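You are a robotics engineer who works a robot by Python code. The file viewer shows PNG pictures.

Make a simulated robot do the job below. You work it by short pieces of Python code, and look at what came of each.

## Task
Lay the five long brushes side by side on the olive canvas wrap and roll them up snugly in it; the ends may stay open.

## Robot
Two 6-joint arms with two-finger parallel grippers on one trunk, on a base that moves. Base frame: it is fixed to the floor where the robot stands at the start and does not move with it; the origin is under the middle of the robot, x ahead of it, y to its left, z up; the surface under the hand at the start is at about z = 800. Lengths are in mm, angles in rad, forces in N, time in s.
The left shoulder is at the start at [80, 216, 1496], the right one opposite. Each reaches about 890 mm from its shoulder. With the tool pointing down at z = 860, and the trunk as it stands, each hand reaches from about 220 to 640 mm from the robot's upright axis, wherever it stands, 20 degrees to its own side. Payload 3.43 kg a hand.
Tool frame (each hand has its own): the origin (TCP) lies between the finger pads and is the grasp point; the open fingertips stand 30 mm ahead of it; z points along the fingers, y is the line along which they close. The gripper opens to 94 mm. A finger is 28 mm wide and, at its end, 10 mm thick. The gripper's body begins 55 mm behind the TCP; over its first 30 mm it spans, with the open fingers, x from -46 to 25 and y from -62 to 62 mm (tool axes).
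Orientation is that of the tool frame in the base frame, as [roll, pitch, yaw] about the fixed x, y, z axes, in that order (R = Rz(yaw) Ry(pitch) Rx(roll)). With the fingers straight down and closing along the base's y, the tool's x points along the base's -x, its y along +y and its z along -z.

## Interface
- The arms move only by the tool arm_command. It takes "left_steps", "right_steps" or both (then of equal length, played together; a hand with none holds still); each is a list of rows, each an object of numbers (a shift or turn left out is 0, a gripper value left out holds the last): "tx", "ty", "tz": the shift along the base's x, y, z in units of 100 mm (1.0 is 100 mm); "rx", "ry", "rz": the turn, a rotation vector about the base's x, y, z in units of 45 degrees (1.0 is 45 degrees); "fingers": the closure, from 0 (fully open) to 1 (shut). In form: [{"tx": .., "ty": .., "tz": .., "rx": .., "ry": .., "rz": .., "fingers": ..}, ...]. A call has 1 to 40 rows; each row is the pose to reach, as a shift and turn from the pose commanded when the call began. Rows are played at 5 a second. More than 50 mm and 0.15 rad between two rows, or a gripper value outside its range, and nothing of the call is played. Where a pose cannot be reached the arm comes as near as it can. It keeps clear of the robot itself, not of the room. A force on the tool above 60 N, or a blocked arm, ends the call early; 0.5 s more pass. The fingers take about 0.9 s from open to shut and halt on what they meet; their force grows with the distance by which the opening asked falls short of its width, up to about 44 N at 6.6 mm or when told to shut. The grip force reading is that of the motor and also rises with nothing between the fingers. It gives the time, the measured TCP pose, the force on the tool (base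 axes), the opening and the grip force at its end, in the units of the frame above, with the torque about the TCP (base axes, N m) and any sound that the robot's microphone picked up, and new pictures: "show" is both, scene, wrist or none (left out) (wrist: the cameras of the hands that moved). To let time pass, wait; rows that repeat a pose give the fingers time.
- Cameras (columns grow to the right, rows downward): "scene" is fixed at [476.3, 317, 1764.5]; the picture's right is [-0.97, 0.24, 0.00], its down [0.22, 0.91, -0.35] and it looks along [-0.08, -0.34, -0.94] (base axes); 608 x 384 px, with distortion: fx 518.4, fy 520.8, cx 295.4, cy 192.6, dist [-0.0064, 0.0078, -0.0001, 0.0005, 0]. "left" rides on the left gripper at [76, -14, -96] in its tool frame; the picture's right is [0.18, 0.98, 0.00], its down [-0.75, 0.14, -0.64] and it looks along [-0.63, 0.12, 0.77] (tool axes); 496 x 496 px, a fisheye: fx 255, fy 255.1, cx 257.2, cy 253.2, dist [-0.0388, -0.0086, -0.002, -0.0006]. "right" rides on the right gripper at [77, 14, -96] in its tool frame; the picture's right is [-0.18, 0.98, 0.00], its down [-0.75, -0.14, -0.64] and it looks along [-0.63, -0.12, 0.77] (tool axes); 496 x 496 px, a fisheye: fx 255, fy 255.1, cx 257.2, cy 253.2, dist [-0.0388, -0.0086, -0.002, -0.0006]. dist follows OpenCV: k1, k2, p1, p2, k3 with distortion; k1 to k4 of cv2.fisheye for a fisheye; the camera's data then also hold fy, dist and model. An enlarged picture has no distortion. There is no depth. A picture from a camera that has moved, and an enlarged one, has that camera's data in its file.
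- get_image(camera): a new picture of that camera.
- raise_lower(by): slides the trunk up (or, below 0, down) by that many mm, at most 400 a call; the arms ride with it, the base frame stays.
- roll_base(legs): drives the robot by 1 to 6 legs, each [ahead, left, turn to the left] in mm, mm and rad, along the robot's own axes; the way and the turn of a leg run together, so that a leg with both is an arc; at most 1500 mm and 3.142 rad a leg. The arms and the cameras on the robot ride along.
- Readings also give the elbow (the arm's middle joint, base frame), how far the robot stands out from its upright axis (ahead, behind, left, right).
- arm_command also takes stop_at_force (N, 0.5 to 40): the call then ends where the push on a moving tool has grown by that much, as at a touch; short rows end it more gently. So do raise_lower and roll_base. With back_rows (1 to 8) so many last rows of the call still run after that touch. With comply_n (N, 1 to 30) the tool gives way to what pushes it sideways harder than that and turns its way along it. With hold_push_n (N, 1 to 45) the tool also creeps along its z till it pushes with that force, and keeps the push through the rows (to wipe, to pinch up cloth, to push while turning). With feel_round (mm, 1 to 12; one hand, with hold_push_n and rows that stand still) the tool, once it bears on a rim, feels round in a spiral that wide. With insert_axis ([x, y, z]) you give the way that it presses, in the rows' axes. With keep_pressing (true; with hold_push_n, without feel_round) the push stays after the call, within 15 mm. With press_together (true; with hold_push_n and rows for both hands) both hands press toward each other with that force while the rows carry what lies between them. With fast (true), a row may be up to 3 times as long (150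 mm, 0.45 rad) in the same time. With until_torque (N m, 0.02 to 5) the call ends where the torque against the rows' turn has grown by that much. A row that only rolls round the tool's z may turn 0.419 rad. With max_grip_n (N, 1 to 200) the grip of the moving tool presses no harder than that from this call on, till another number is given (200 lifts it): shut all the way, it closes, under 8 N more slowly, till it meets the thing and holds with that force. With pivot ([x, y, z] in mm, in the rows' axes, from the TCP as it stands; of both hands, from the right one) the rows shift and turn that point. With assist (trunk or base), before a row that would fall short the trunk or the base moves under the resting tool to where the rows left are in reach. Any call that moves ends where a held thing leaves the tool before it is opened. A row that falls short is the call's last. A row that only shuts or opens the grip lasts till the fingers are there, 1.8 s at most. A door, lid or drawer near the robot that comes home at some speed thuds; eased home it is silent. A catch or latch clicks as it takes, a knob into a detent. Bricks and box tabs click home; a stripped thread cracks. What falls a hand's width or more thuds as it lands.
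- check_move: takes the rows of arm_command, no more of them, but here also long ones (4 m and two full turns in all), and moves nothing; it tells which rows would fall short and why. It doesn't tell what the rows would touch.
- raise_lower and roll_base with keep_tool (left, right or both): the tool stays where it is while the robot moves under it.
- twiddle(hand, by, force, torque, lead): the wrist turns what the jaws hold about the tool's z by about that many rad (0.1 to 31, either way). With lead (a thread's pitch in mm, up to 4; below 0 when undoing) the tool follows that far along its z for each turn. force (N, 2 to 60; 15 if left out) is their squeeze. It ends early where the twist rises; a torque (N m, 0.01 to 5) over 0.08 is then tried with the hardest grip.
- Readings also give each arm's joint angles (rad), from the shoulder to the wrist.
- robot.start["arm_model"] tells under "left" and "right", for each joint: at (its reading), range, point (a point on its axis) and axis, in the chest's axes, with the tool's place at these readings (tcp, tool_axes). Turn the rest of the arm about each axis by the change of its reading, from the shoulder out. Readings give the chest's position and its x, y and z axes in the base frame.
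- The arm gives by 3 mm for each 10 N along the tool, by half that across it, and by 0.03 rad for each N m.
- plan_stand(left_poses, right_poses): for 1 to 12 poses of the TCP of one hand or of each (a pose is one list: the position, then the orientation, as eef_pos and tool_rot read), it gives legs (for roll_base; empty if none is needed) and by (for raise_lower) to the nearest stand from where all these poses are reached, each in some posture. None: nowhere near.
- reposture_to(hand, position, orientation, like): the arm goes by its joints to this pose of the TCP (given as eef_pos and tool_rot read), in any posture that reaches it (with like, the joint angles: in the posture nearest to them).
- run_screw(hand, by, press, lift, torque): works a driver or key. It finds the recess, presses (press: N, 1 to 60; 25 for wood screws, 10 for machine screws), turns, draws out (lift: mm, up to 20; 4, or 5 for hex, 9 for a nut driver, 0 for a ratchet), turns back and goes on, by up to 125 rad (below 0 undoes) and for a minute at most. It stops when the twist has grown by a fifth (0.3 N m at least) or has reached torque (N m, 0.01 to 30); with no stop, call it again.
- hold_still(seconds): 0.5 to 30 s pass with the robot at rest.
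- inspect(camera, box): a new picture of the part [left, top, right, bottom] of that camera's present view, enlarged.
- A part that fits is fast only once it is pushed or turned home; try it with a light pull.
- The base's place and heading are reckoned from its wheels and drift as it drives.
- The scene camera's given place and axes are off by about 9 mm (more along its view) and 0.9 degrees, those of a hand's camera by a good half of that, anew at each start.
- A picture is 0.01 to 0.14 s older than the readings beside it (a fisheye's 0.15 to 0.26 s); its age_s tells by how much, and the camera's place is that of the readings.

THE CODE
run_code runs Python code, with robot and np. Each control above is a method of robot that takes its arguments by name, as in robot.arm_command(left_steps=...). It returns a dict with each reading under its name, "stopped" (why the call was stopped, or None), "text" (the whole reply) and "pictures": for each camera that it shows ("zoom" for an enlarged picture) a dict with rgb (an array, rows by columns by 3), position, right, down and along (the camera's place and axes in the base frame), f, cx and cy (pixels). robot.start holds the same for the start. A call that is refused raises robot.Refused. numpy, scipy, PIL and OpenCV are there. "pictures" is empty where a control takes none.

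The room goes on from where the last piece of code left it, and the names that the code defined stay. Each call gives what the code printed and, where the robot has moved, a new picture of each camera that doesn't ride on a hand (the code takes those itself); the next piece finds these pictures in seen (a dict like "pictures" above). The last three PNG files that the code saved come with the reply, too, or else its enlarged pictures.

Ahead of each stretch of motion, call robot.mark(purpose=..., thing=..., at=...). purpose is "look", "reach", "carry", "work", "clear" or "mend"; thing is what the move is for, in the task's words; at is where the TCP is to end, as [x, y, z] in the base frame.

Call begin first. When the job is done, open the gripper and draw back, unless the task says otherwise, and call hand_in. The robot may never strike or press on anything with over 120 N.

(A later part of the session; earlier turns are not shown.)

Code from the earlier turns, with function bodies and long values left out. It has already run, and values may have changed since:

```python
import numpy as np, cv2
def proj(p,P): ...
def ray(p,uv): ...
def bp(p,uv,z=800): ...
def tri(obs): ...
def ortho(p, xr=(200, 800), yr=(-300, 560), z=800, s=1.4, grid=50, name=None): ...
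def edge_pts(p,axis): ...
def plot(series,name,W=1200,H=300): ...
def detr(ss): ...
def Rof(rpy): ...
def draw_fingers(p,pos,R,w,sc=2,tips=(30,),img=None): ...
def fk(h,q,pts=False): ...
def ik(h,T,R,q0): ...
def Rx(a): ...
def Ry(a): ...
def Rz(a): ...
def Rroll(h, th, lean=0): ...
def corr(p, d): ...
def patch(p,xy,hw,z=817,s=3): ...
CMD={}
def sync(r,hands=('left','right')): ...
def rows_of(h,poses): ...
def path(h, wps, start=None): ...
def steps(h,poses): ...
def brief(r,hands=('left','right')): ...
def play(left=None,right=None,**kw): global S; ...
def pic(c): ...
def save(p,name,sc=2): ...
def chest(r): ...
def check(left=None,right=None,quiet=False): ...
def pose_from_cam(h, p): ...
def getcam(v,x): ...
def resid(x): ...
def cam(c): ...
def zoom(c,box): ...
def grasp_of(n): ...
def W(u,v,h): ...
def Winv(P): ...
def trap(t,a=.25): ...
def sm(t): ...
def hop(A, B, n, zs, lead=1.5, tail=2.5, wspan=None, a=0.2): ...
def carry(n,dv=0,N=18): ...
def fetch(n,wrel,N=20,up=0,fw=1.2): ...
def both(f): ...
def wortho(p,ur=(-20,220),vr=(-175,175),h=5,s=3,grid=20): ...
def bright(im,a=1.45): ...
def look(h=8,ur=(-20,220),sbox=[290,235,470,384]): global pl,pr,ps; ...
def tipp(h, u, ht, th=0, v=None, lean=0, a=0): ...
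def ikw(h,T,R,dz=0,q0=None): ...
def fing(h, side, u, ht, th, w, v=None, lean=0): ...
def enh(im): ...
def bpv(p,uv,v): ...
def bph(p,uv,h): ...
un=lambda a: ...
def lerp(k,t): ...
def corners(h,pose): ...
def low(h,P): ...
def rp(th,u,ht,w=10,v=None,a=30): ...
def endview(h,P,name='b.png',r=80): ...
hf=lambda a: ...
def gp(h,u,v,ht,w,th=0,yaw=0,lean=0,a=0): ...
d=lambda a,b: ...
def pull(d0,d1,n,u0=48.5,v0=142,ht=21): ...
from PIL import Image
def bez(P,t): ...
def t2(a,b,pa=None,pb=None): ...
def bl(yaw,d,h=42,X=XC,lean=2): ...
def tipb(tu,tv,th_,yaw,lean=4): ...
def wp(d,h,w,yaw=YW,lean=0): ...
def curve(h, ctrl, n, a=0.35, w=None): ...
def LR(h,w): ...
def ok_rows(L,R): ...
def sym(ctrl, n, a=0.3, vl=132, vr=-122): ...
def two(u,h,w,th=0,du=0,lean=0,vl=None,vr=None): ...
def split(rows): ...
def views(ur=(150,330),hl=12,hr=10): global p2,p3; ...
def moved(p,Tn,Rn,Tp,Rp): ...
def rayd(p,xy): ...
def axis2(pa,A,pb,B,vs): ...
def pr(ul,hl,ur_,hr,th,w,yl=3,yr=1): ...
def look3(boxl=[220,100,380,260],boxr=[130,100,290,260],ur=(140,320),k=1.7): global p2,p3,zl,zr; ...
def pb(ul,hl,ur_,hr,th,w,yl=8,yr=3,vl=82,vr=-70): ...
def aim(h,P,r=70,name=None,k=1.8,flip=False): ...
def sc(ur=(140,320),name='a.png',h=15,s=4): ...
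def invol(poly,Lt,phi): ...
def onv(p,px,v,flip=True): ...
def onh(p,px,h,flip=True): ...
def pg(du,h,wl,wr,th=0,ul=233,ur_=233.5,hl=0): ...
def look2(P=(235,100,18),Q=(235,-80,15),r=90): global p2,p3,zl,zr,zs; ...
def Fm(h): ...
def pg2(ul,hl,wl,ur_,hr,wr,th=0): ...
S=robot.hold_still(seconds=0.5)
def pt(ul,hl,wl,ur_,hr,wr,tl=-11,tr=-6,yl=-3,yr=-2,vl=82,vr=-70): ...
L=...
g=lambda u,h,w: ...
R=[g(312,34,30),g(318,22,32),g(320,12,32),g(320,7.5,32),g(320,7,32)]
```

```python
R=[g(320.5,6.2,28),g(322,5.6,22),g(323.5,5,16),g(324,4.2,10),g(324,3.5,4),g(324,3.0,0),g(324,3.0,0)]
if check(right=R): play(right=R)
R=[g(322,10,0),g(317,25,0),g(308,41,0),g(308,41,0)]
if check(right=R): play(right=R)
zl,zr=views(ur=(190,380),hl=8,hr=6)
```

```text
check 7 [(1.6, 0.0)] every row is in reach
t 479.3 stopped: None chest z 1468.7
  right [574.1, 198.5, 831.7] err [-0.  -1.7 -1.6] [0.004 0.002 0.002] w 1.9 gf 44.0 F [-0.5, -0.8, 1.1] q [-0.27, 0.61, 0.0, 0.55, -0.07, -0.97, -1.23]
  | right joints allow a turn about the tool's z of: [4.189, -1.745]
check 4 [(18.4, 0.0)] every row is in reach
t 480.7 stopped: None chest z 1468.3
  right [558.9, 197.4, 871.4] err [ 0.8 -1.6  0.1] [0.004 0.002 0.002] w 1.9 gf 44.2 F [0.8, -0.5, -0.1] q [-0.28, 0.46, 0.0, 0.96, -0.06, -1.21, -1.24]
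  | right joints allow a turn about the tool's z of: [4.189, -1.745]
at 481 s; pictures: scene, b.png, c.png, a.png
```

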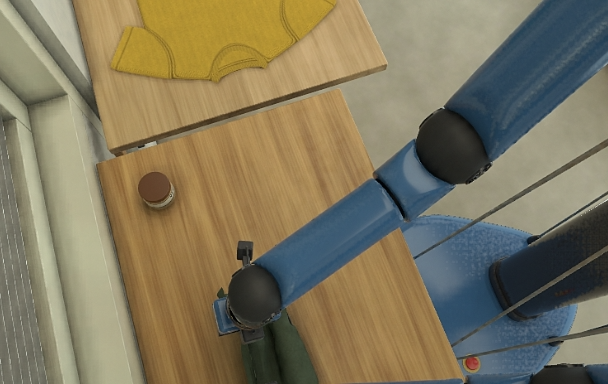

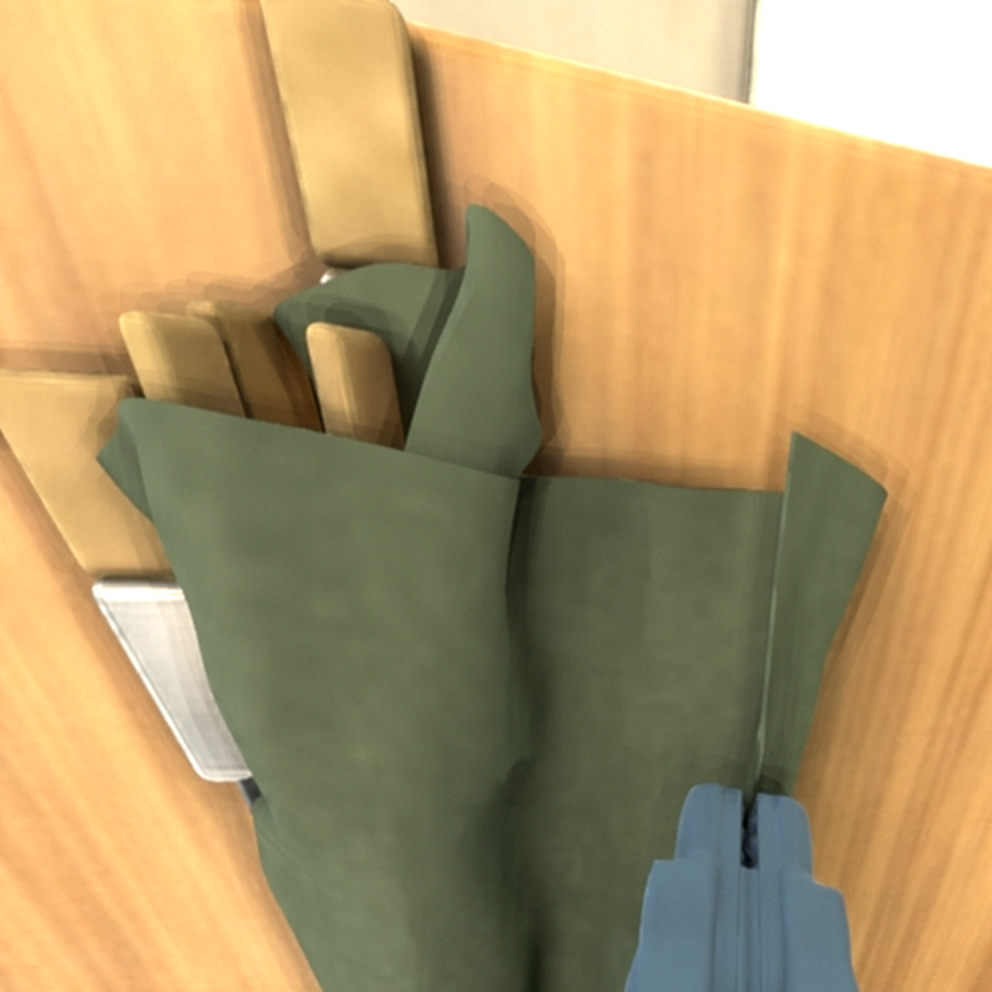

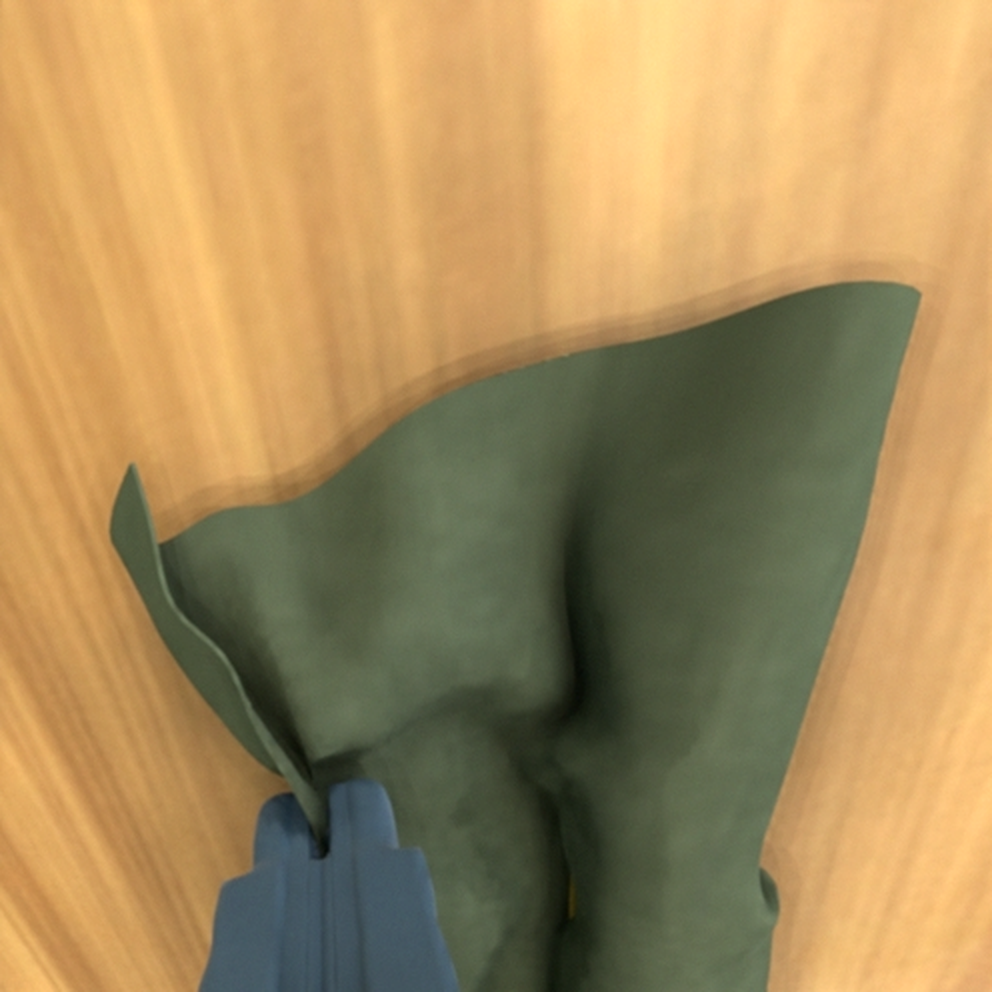

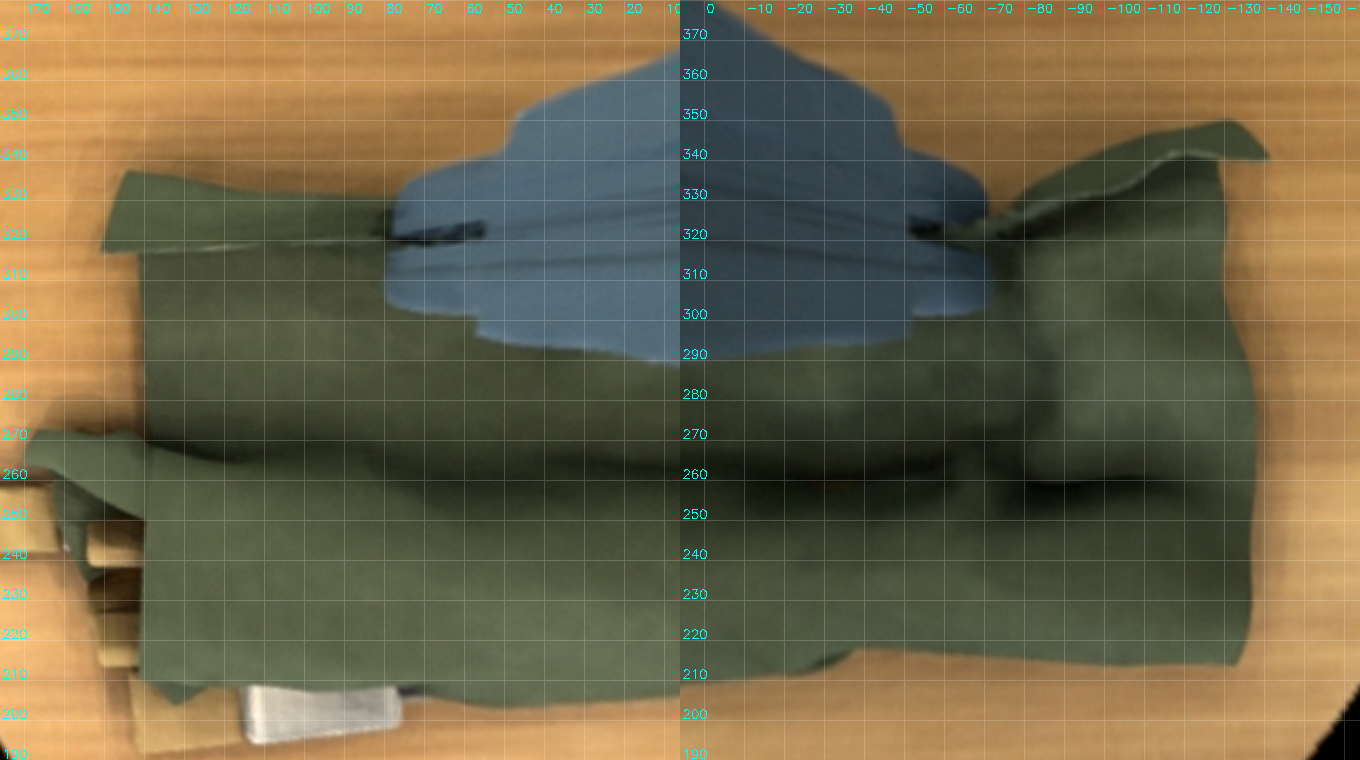

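```python
def pu(u,h,th,du=0,w=0,yl=-2,yr=-2): return gp('left',u,82,h,w,th=th,yaw=yl),gp('right',u+du,-70,h,w,th=th,yaw=yr)
L,R=split([pu(305,58,-10,-1),pu(298,76,-8),pu(289,94,-6),pu(278,110,-4),pu(264,123,-2),pu(248,133,0,2),pu(232,139,0,3),pu(232,139,0,3)])
if check(left=L,right=R): play(left=L,right=R)
zl=aim('left',(250,110,18),60,'b.png',1.6); zr=aim('right',(250,-90,15),60,'c.png',2.0); zs=sc((160,340))
```

```text
check 8 [(19.8, 0.035), (19.8, 0.035)] every row is in reach
t 482.7 stopped: None chest z 1468.3
  left [479.3, 345.9, 969.7] err [ 2.1  0.7 -0.3] [ 0.001  0.004 -0.004] w 1.4 gf 43.7 F [-0.6, -0.2, -0.9] q [-0.3, 0.35, 0.0, 1.45, 0.0, -1.8, -1.31]
  right [492.5, 191.3, 969.1] err [ 0.9 -2.5 -0.9] [ 0.003  0.001 -0.   ] w 1.9 gf 44.3 F [0.1, -0.4, -0.3] q [-0.29, 0.35, 0.0, 1.45, 0.0, -1.79, -1.24]
  | left joints allow a turn about the tool's z of: [1.571, -4.189]
  | right joints allow a turn about the tool's z of: [4.189, -1.745]
at 483 s; pictures: scene, b.png, c.png, a.png
```

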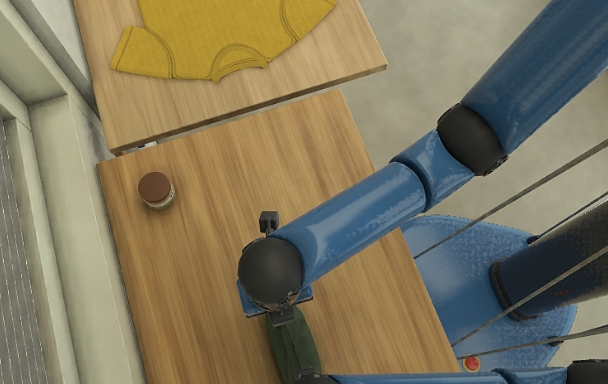

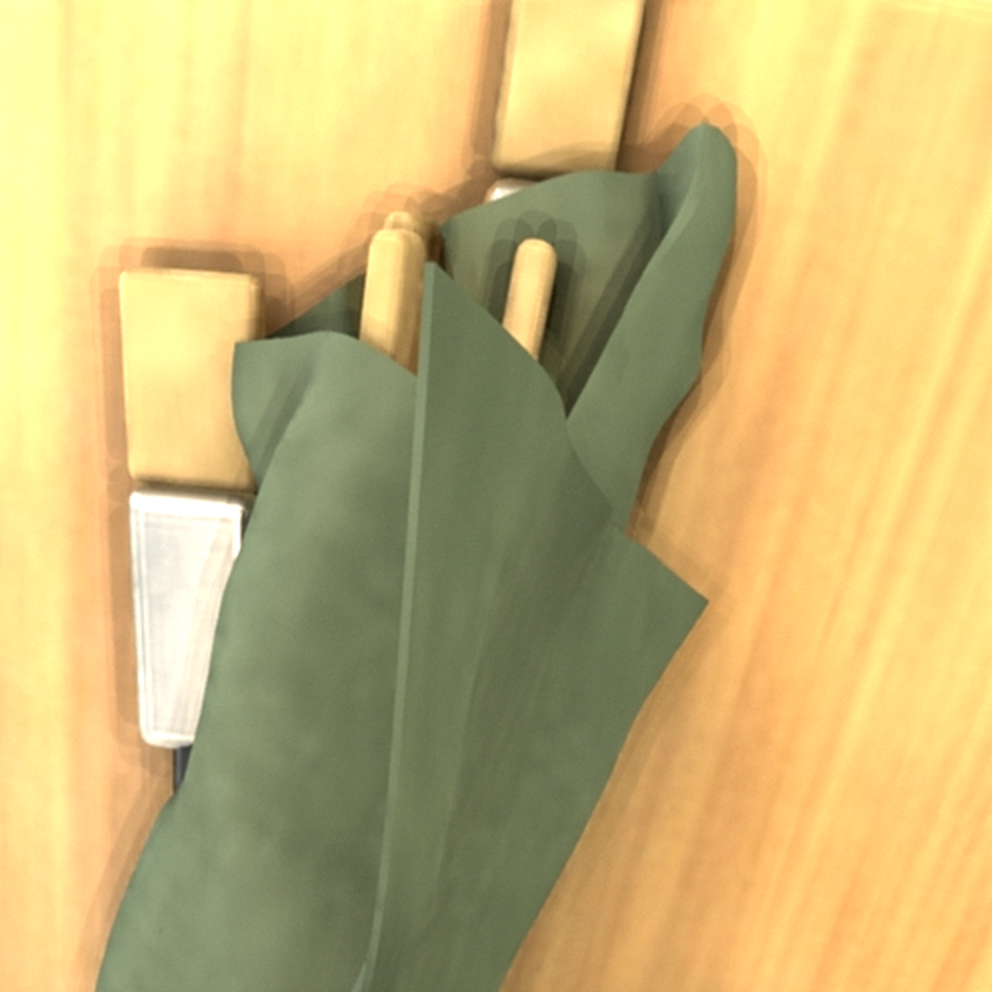

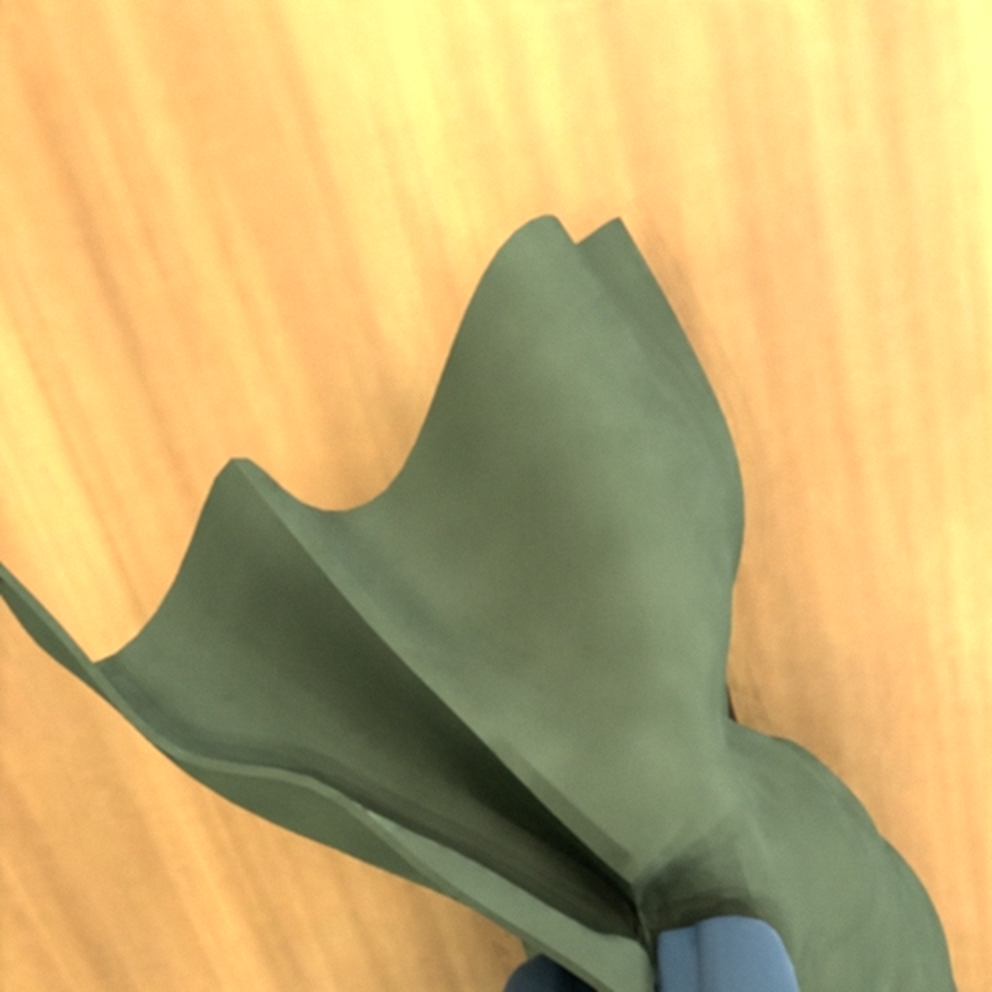

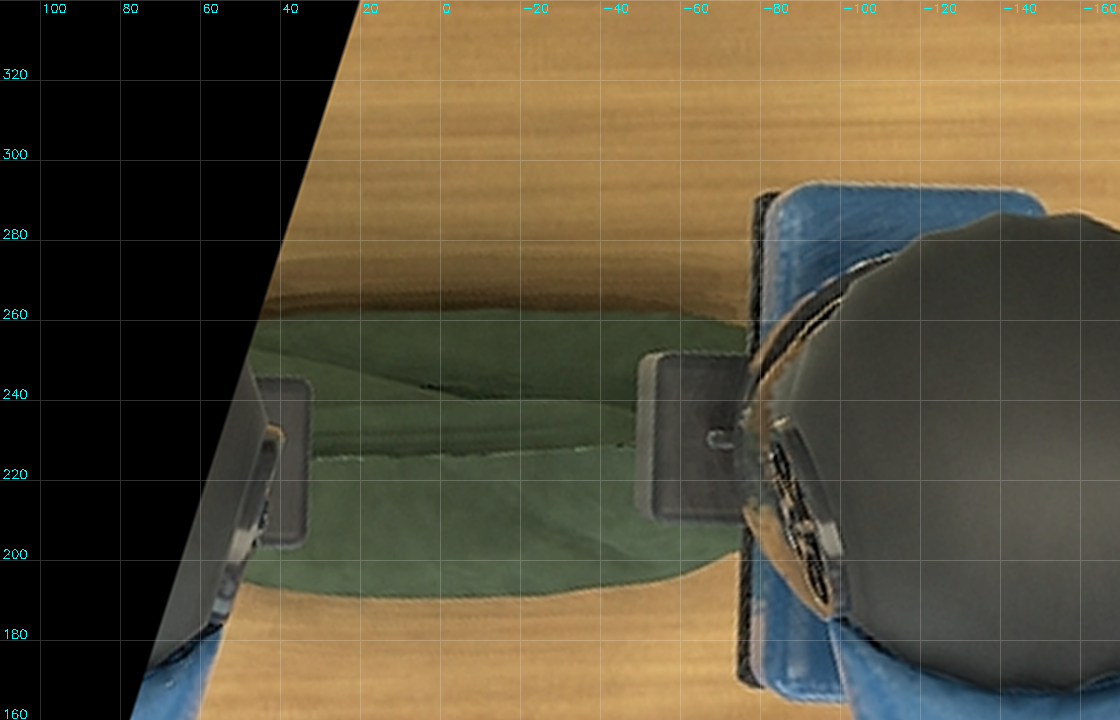

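```python
rows=[]
for ph in (92,103,114,125,136,146,155,162):
    u=212+152*np.cos(np.radians(ph)); h=6+152*np.sin(np.radians(ph)) if ph>95 else 150
    rows.append(pu(u,h,0,4,yl=0,yr=0))
L,R=split(rows+[rows[-1]])
if check(left=L,right=R): play(left=L,right=R)
zl=aim('left',(230,110,14),75,'b.png',1.6); zr=aim('right',(235,-70,15),75,'c.png',2.0); zs=sc((120,300))
```

```text
check 9 [(29.2, 0.035), (29.2, 0.035)] every row is in reach
t 485.3 stopped: None chest z 1468.5
  left [310.8, 333.7, 884.4] err [-2.3  0.9  0.4] [0.001 0.001 0.002] w 1.4 gf 43.8 F [-0.1, -1.2, -0.9] q [-0.44, -0.1, 0.0, 1.74, 0.0, -1.64, -1.12]
  right [328.4, 177.5, 883.2] err [-0.1 -4.1 -0.8] [ 0.005 -0.001  0.002] w 1.9 gf 43.9 F [0.1, 0.4, 0.2] q [-0.44, -0.09, 0.0, 1.73, 0.0, -1.63, -1.14]
  | left joints allow a turn about the tool's z of: [1.745, -4.014]
  | right joints allow a turn about the tool's z of: [4.014, -1.745]
at 485 s; pictures: scene, b.png, c.png, a.png
```

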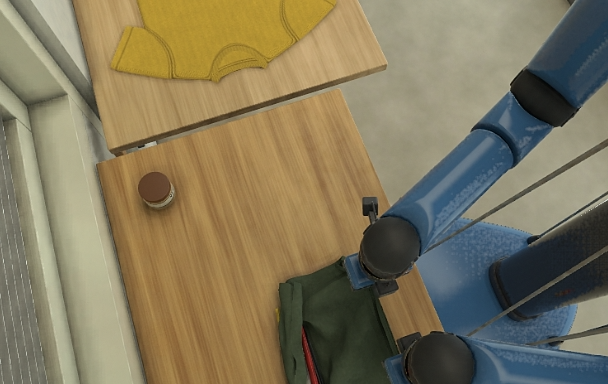

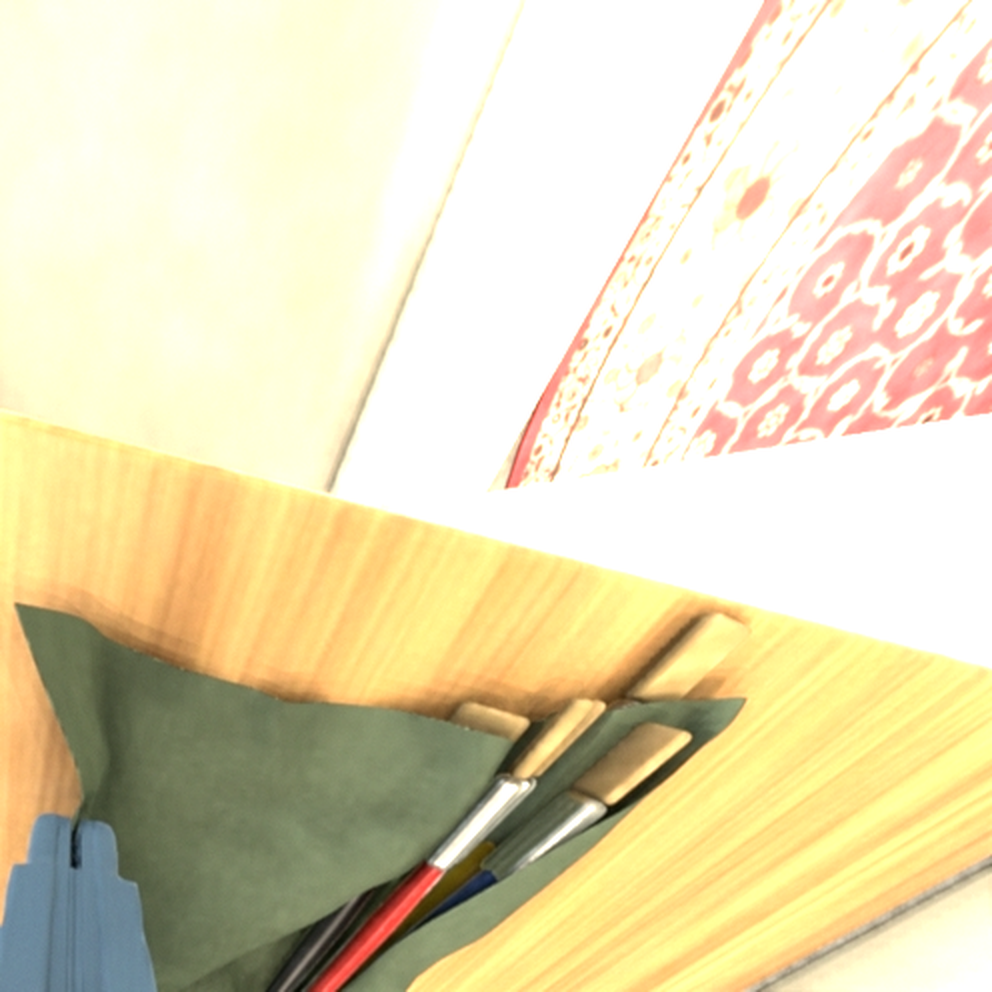

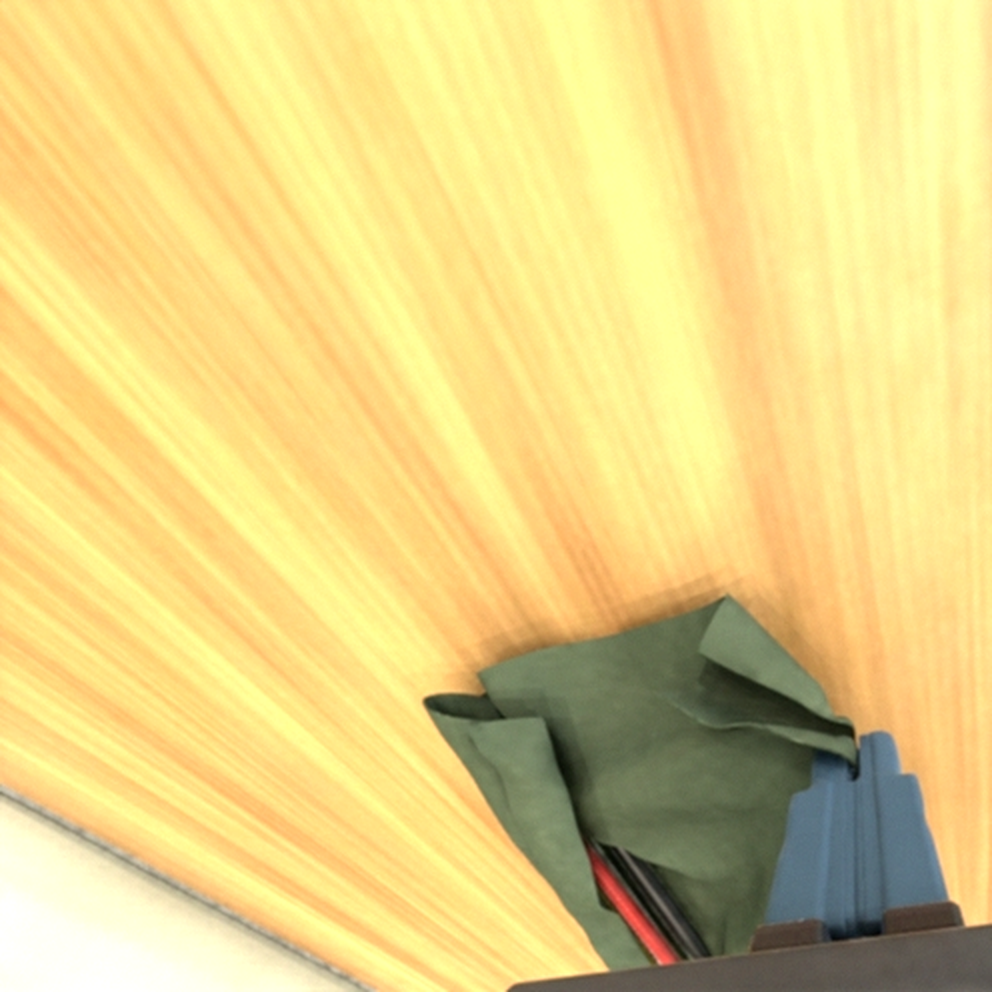

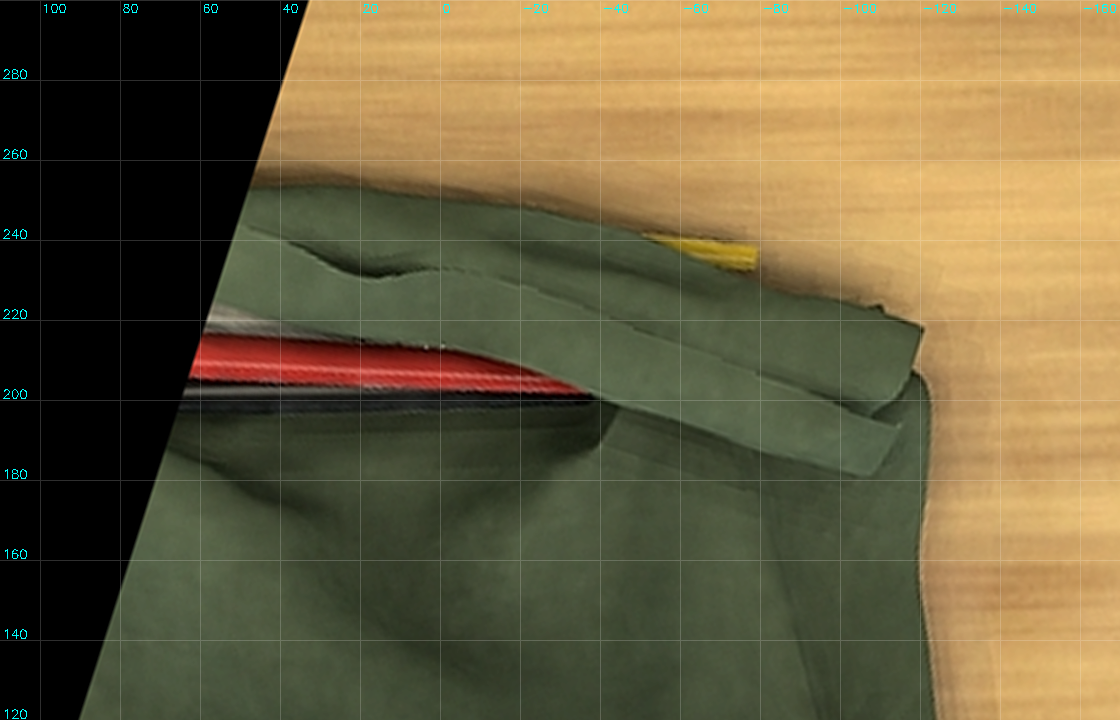

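```python
L,R=split([pu(62,36,0,4,yl=0,yr=0),pu(59,20,0,4,yl=0,yr=0),pu(58,8,0,4,yl=0,yr=0),pu(58,7,0,4,w=20,yl=0,yr=0),pu(58,10,0,4,w=22,yl=0,yr=0)])
if check(left=L,right=R): play(left=L,right=R)
L=curve('left',[(58,82,10,0,0,0,22),(58,82,70,0,0,0,22),(130,120,85,0,6,0,30),(195,135,80,0,8,0,30)],9); L+=[L[-1]]*2
R=curve('right',[(62,-70,10,0,0,0,22),(62,-70,70,0,0,0,22),(140,-20,80,-3,0,0,22),(200,5,62,-4,0,0,22)],9); R+=[R[-1]]*2
if check(left=L,right=R): play(left=L,right=R)
p2=cam('left'); p3=cam('right')
Image.fromarray(np.hstack([wortho(p2,ur=(130,290),vr=(26,196),h=14,s=4,grid=10),wortho(p3,ur=(130,290),vr=(-144,26),h=14,s=4,grid=10)])).save('a.png')
zl=aim('left',(215,105,14),80,'b.png',1.6); zr=aim('right',(215,-25,14),90,'c.png',2.0)
```

```text
check 5 [(17.8, 0.0), (17.8, 0.0)] every row is in reach
t 486.7 stopped: None chest z 1468.5
  left [304.3, 331.8, 841.5] err [ 0.6 -0.3  0.5] [0.001 0.007 0.   ] w 21.5 gf 0.1 F [0.0, 0.2, -0.2] q [-0.46, -0.1, 0.0, 1.61, 0.0, -1.51, -1.11]
  right [318.8, 179.0, 839.5] err [-0.3 -1.8 -1.5] [ 0.003 -0.001  0.002] w 22.0 gf 0.0 F [-0.3, 0.0, -0.6] q [-0.45, -0.1, 0.0, 1.6, 0.0, -1.5, -1.12]
  | left joints allow a turn about the tool's z of: [1.745, -4.014]
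  | right joints allow a turn about the tool's z of: [4.014, -1.745]
check 11 [(28.1, 0.027), (29.3, 0.013)] every row is in reach
t 489.3 stopped: None chest z 1468.5
  left [435.1, 400.1, 910.2] err [-0.9  0.7 -0.5] [0.004 0.007 0.001] w 29.5 gf 0.0 F [-0.2, -0.4, 0.3] q [-0.13, 0.18, 0.0, 1.49, 0.14, -1.66, -1.43]
  right [452.0, 262.3, 893.1] err [ 0.9 -3.7  0.1] [ 0.009  0.001 -0.   ] w 22.0 gf 0.0 F [0.6, 0.9, -0.5] q [-0.46, 0.34, 0.0, 1.23, 0.01, -1.56, -1.04]
  | left joints allow a turn about the tool's z of: [1.571, -4.363]
  | right joints allow a turn about the tool's z of: [4.014, -1.92]
at 489 s; pictures: scene, a.png, b.png, c.png
```

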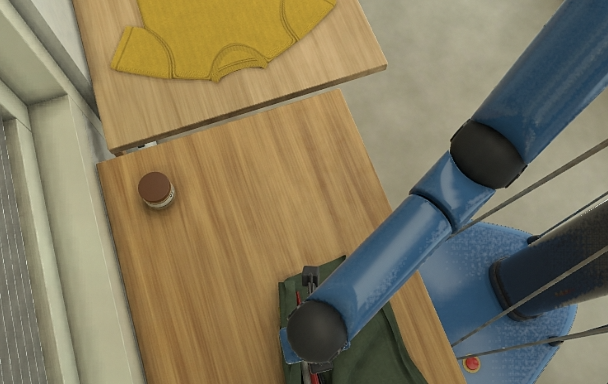

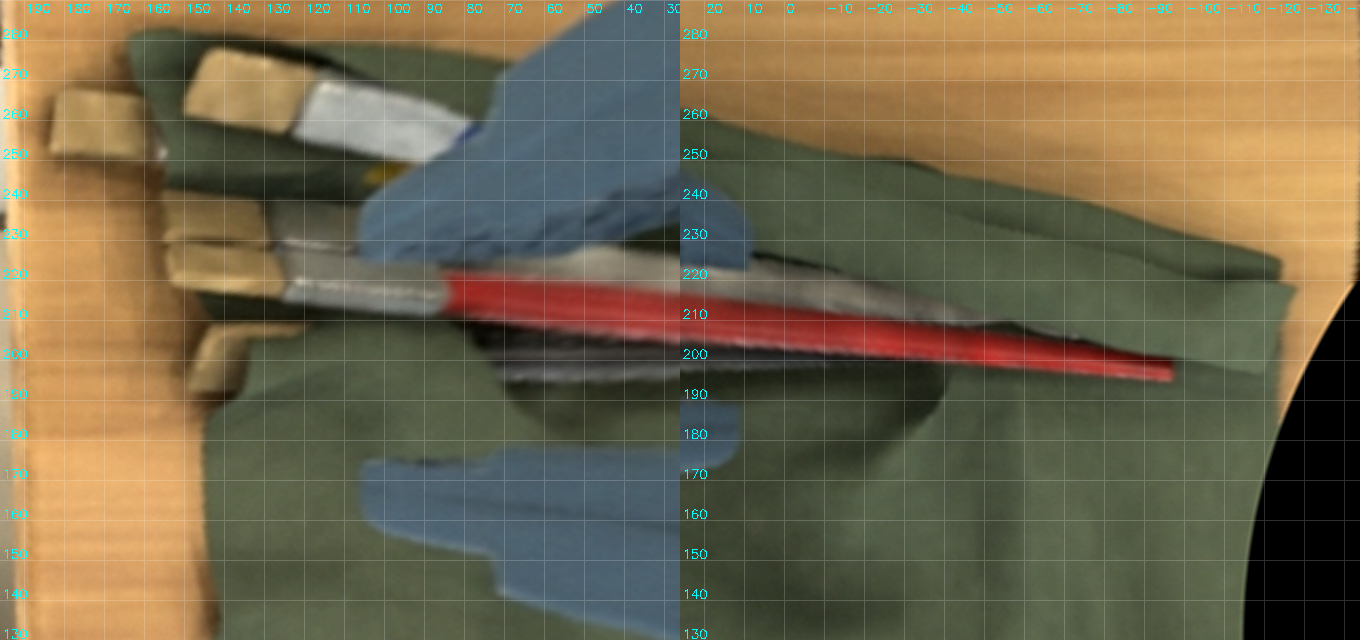

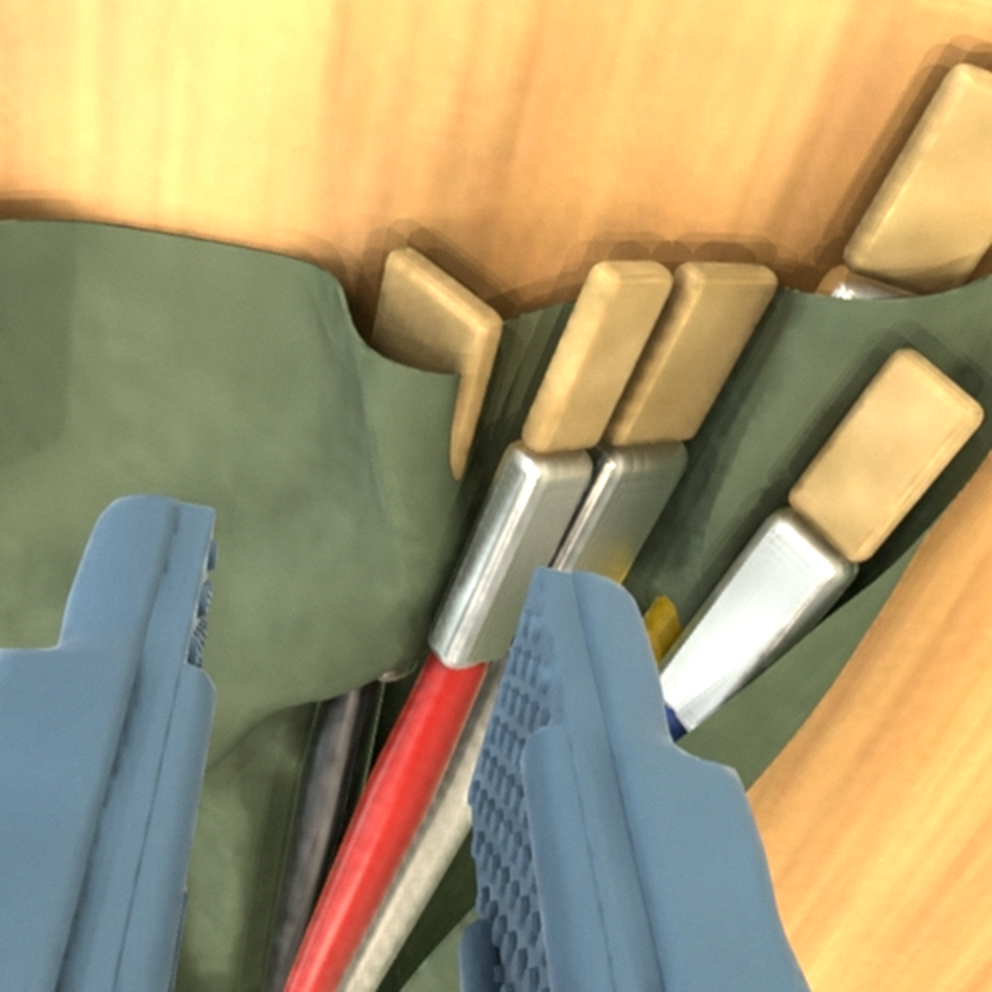

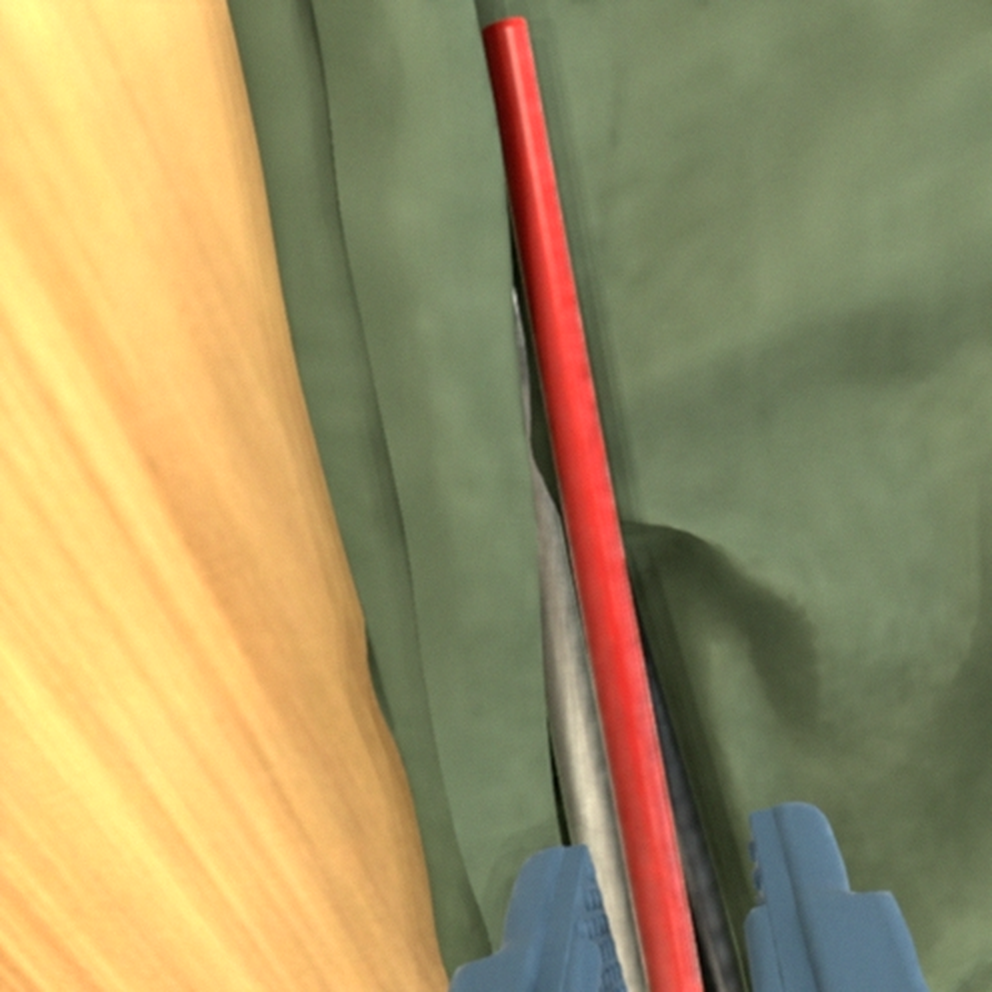

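```python
print(Winv(zl['position']),Winv(zr['position']))
print(axis2(zl,[(455,680),(325,985)],zr,[(507,30),(675,985)],[80,45,0,-90]))
def dia_h(p,px,wpx,d):
    # distance from apparent width
    r=rayd(p,px); dist=d/(wpx/2/p['f'])/ (r@np.array(p['along']))**1.0
    return Winv(p['position']+r*dist).round(1)
print(dia_h(zl,(385,830),67,10.5))
```

```text
[181.73286043 223.40420246 186.39247773] [187.60461773 -59.939475   179.60544239]
[array([216. ,  80. ,  21.4]), array([211.7,  45. ,  27. ]), array([206.2,  -0. ,  34.1]), array([195.1, -90. ,  48.3])]
[208.4  72.3  43.3]
at 489 s; pictures: none, as the robot has not moved
```

```python
zl1=zl; zr1=zr
robot.mark(purpose='mend',thing='red long brush',at=[float(x) for x in gp('right',211,48,15,20)[0]])
L=curve('left',[(195,135,80,0,8,0,30),(225,165,78,0,8,0,30),(258,172,62,0,8,0,30)],5); L+=[L[-1]]*2
R=curve('right',[(200,5,62,-4,0,0,22),(206,30,60,-6,0,0,22),(211,50,42,-6,0,0,20)],5); R+=[R[-1]]*2
if check(left=L,right=R): play(left=L,right=R)
p2=cam('left'); p3=cam('right')
Image.fromarray(np.hstack([wortho(p2,ur=(130,290),vr=(26,196),h=14,s=4,grid=10),wortho(p3,ur=(130,290),vr=(-100,70),h=14,s=4,grid=10)])).save('a.png')
zl=aim('left',(225,115,14),70,'b.png',1.6); zr=aim('right',(212,5,14),90,'c.png',2.0)
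```

```text
check 7 [(19.7, 0.0), (13.2, 0.012)] every row is in reach
t 490.9 stopped: None chest z 1468.5
  left [495.9, 441.4, 891.9] err [-0.2  0.4 -0.8] [0.004 0.007 0.001] w 29.5 gf 0.1 F [0.6, 0.0, -0.6] q [-0.04, 0.37, 0.0, 1.17, 0.14, -1.54, -1.54]
  right [459.1, 309.7, 873.7] err [ 0.4 -2.   0.7] [ 0.003 -0.005 -0.004] w 20.0 gf 0.0 F [0.4, -0.6, 0.7] q [-0.54, 0.46, 0.0, 0.97, 0.0, -1.43, -0.92]
  | left joints allow a turn about the tool's z of: [1.396, -4.538]
  | right joints allow a turn about the tool's z of: [3.84, -2.094]
at 491 s; pictures: scene, a.png, b.png, c.png
```

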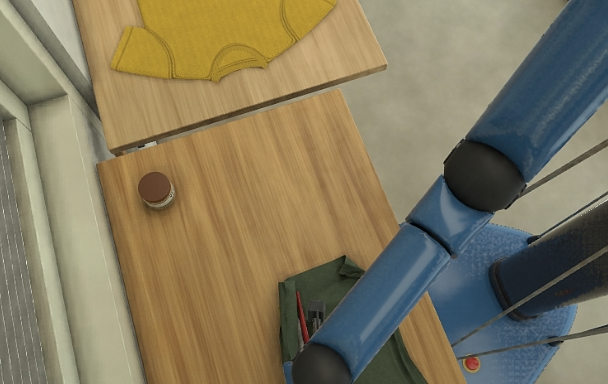

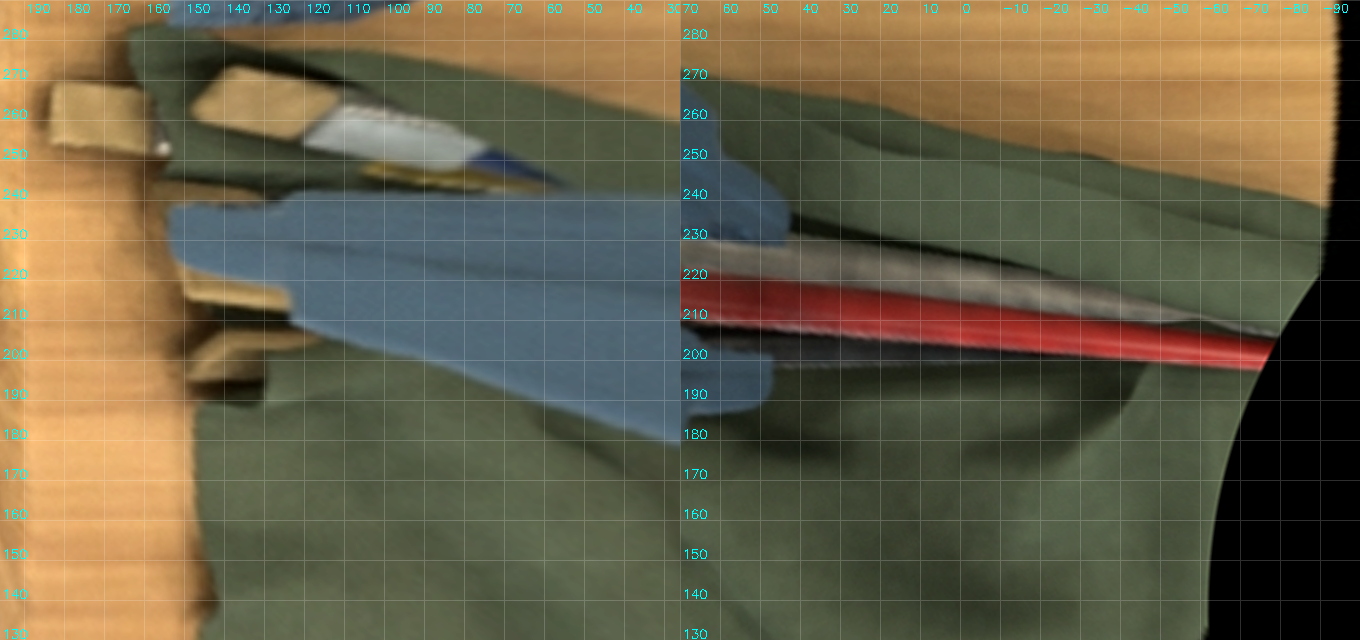

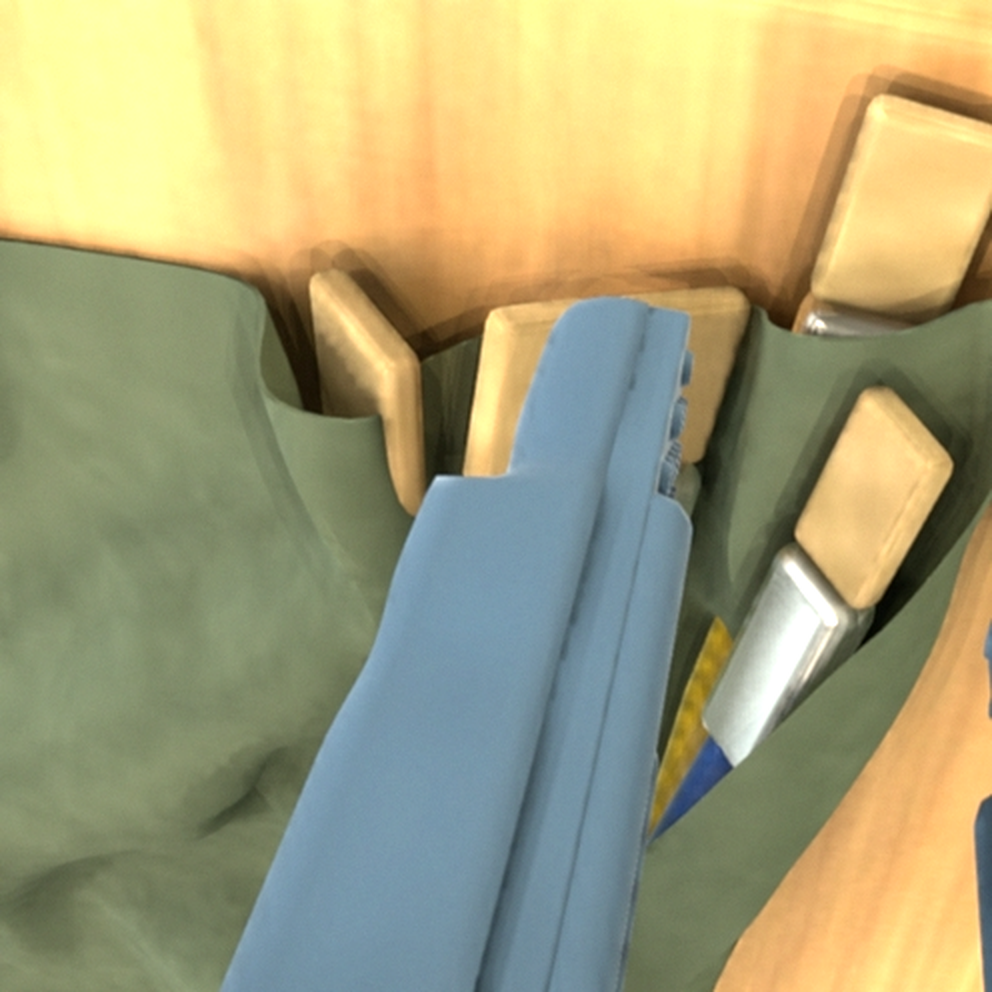

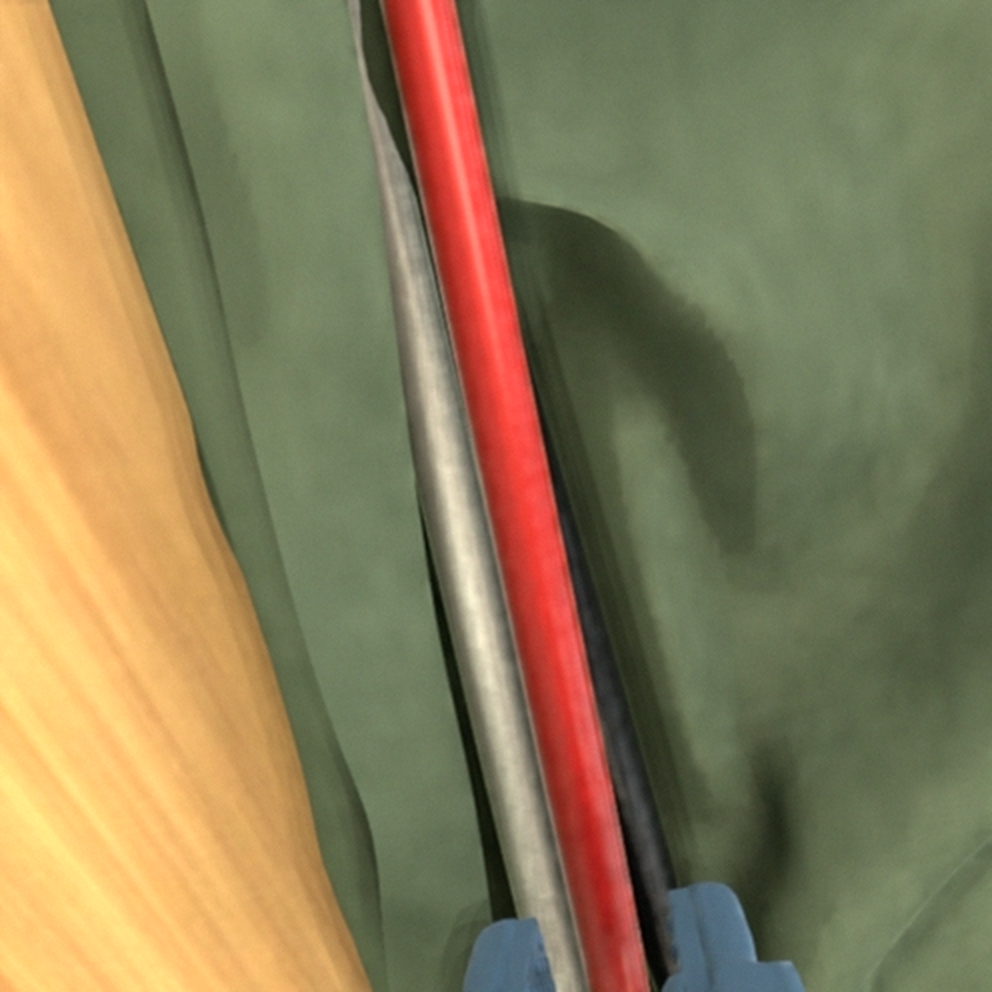

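```python
def tw(a,b,pa,pb):
    X,res=t2(a,b,pa,pb); return Winv(X).round(1),round(float(res[0]),1)
print('red bristle near corner',tw((601,268),(497,314),zl1,zl))
print('white bristle far corner',tw((772,275),(745,298),zl1,zl))
print('black top corner',tw((490,322),(403,362),zl1,zl),'black bottom',tw((400,256),(325,277),zl1,zl))
print('blue top corner',tw((975,412),(945,462),zl1,zl),'blue low',tw((905,355),(878,392),zl1,zl),'ferrule end',tw((675,715),(722,748),zl1,zl))
print('black tail crossing',tw((625,522),(500,202),zr1,zr), 'white under', tw((565,520),(413,190),zr1,zr))
```

```text
red bristle near corner (array([218.4, 155.2,  23. ]), 0.5)
white bristle far corner (array([244.7, 152.3,   7. ]), 0.5)
black top corner (array([207.3, 144.4,  20.2]), 0.5) black bottom (array([195.2, 144.6,   7.2]), 0.5)
blue top corner (array([270.1, 149. ,  27.3]), 0.4) blue low (array([261.7, 150.7,  18.8]), 0.3) ferrule end (array([251.4,  90.6,  25.7]), 0.2)
black tail crossing (array([198.1, -43.5,  24.7]), 0.8) white under (array([206.8, -46.5,  28.2]), 1.0)
at 491 s; pictures: none, as the robot has not moved
```

```python
g=lambda h,w: gp('right',213.3,50,h,w,yaw=-6.5)
for hs in ([33,26,22.5,22.5],[20,18.5,18.5]):
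    R=[g(h,18) for h in hs]
    if check(right=R,quiet=True): play(right=R)
    if Fm('right')[2]>2: break
hh=hs[-1]+(0.8 if Fm('right')[2]>2 else 0)
play(right=[g(hh,0)])
zr=aim('right',(212,20,18),90,'c.png',2.0)
```

```text
t 491.7 stopped: None chest z 1468.5
  right [461.9, 310.0, 853.2] err [ 0.9 -1.9 -0.3] [ 0.002 -0.001 -0.006] w 18.1 gf 0.0 F [-0.3, -0.4, -0.5] q [-0.54, 0.49, 0.0, 0.85, 0.0, -1.34, -0.92]
  | right joints allow a turn about the tool's z of: [3.84, -2.094]
t 492.5 stopped: None chest z 1468.5
  right [461.5, 309.3, 848.2] err [ 0.5 -2.6 -1.3] [-0.    -0.001 -0.006] w 18.1 gf 0.2 F [0.4, -0.7, 0.8] q [-0.54, 0.5, 0.0, 0.82, 0.0, -1.32, -0.92]
  | right joints allow a turn about the tool's z of: [3.84, -2.094]
t 493.4 stopped: None chest z 1468.5
  right [461.5, 309.3, 847.9] err [ 0.5 -2.6 -1.6] [ 0.002 -0.001 -0.006] w 15.0 gf 44.8 F [0.7, 0.5, 0.4] q [-0.54, 0.5, 0.0, 0.82, 0.0, -1.32, -0.92]
  | right joints allow a turn about the tool's z of: [3.84, -2.094]
at 494 s; pictures: scene, c.png
```

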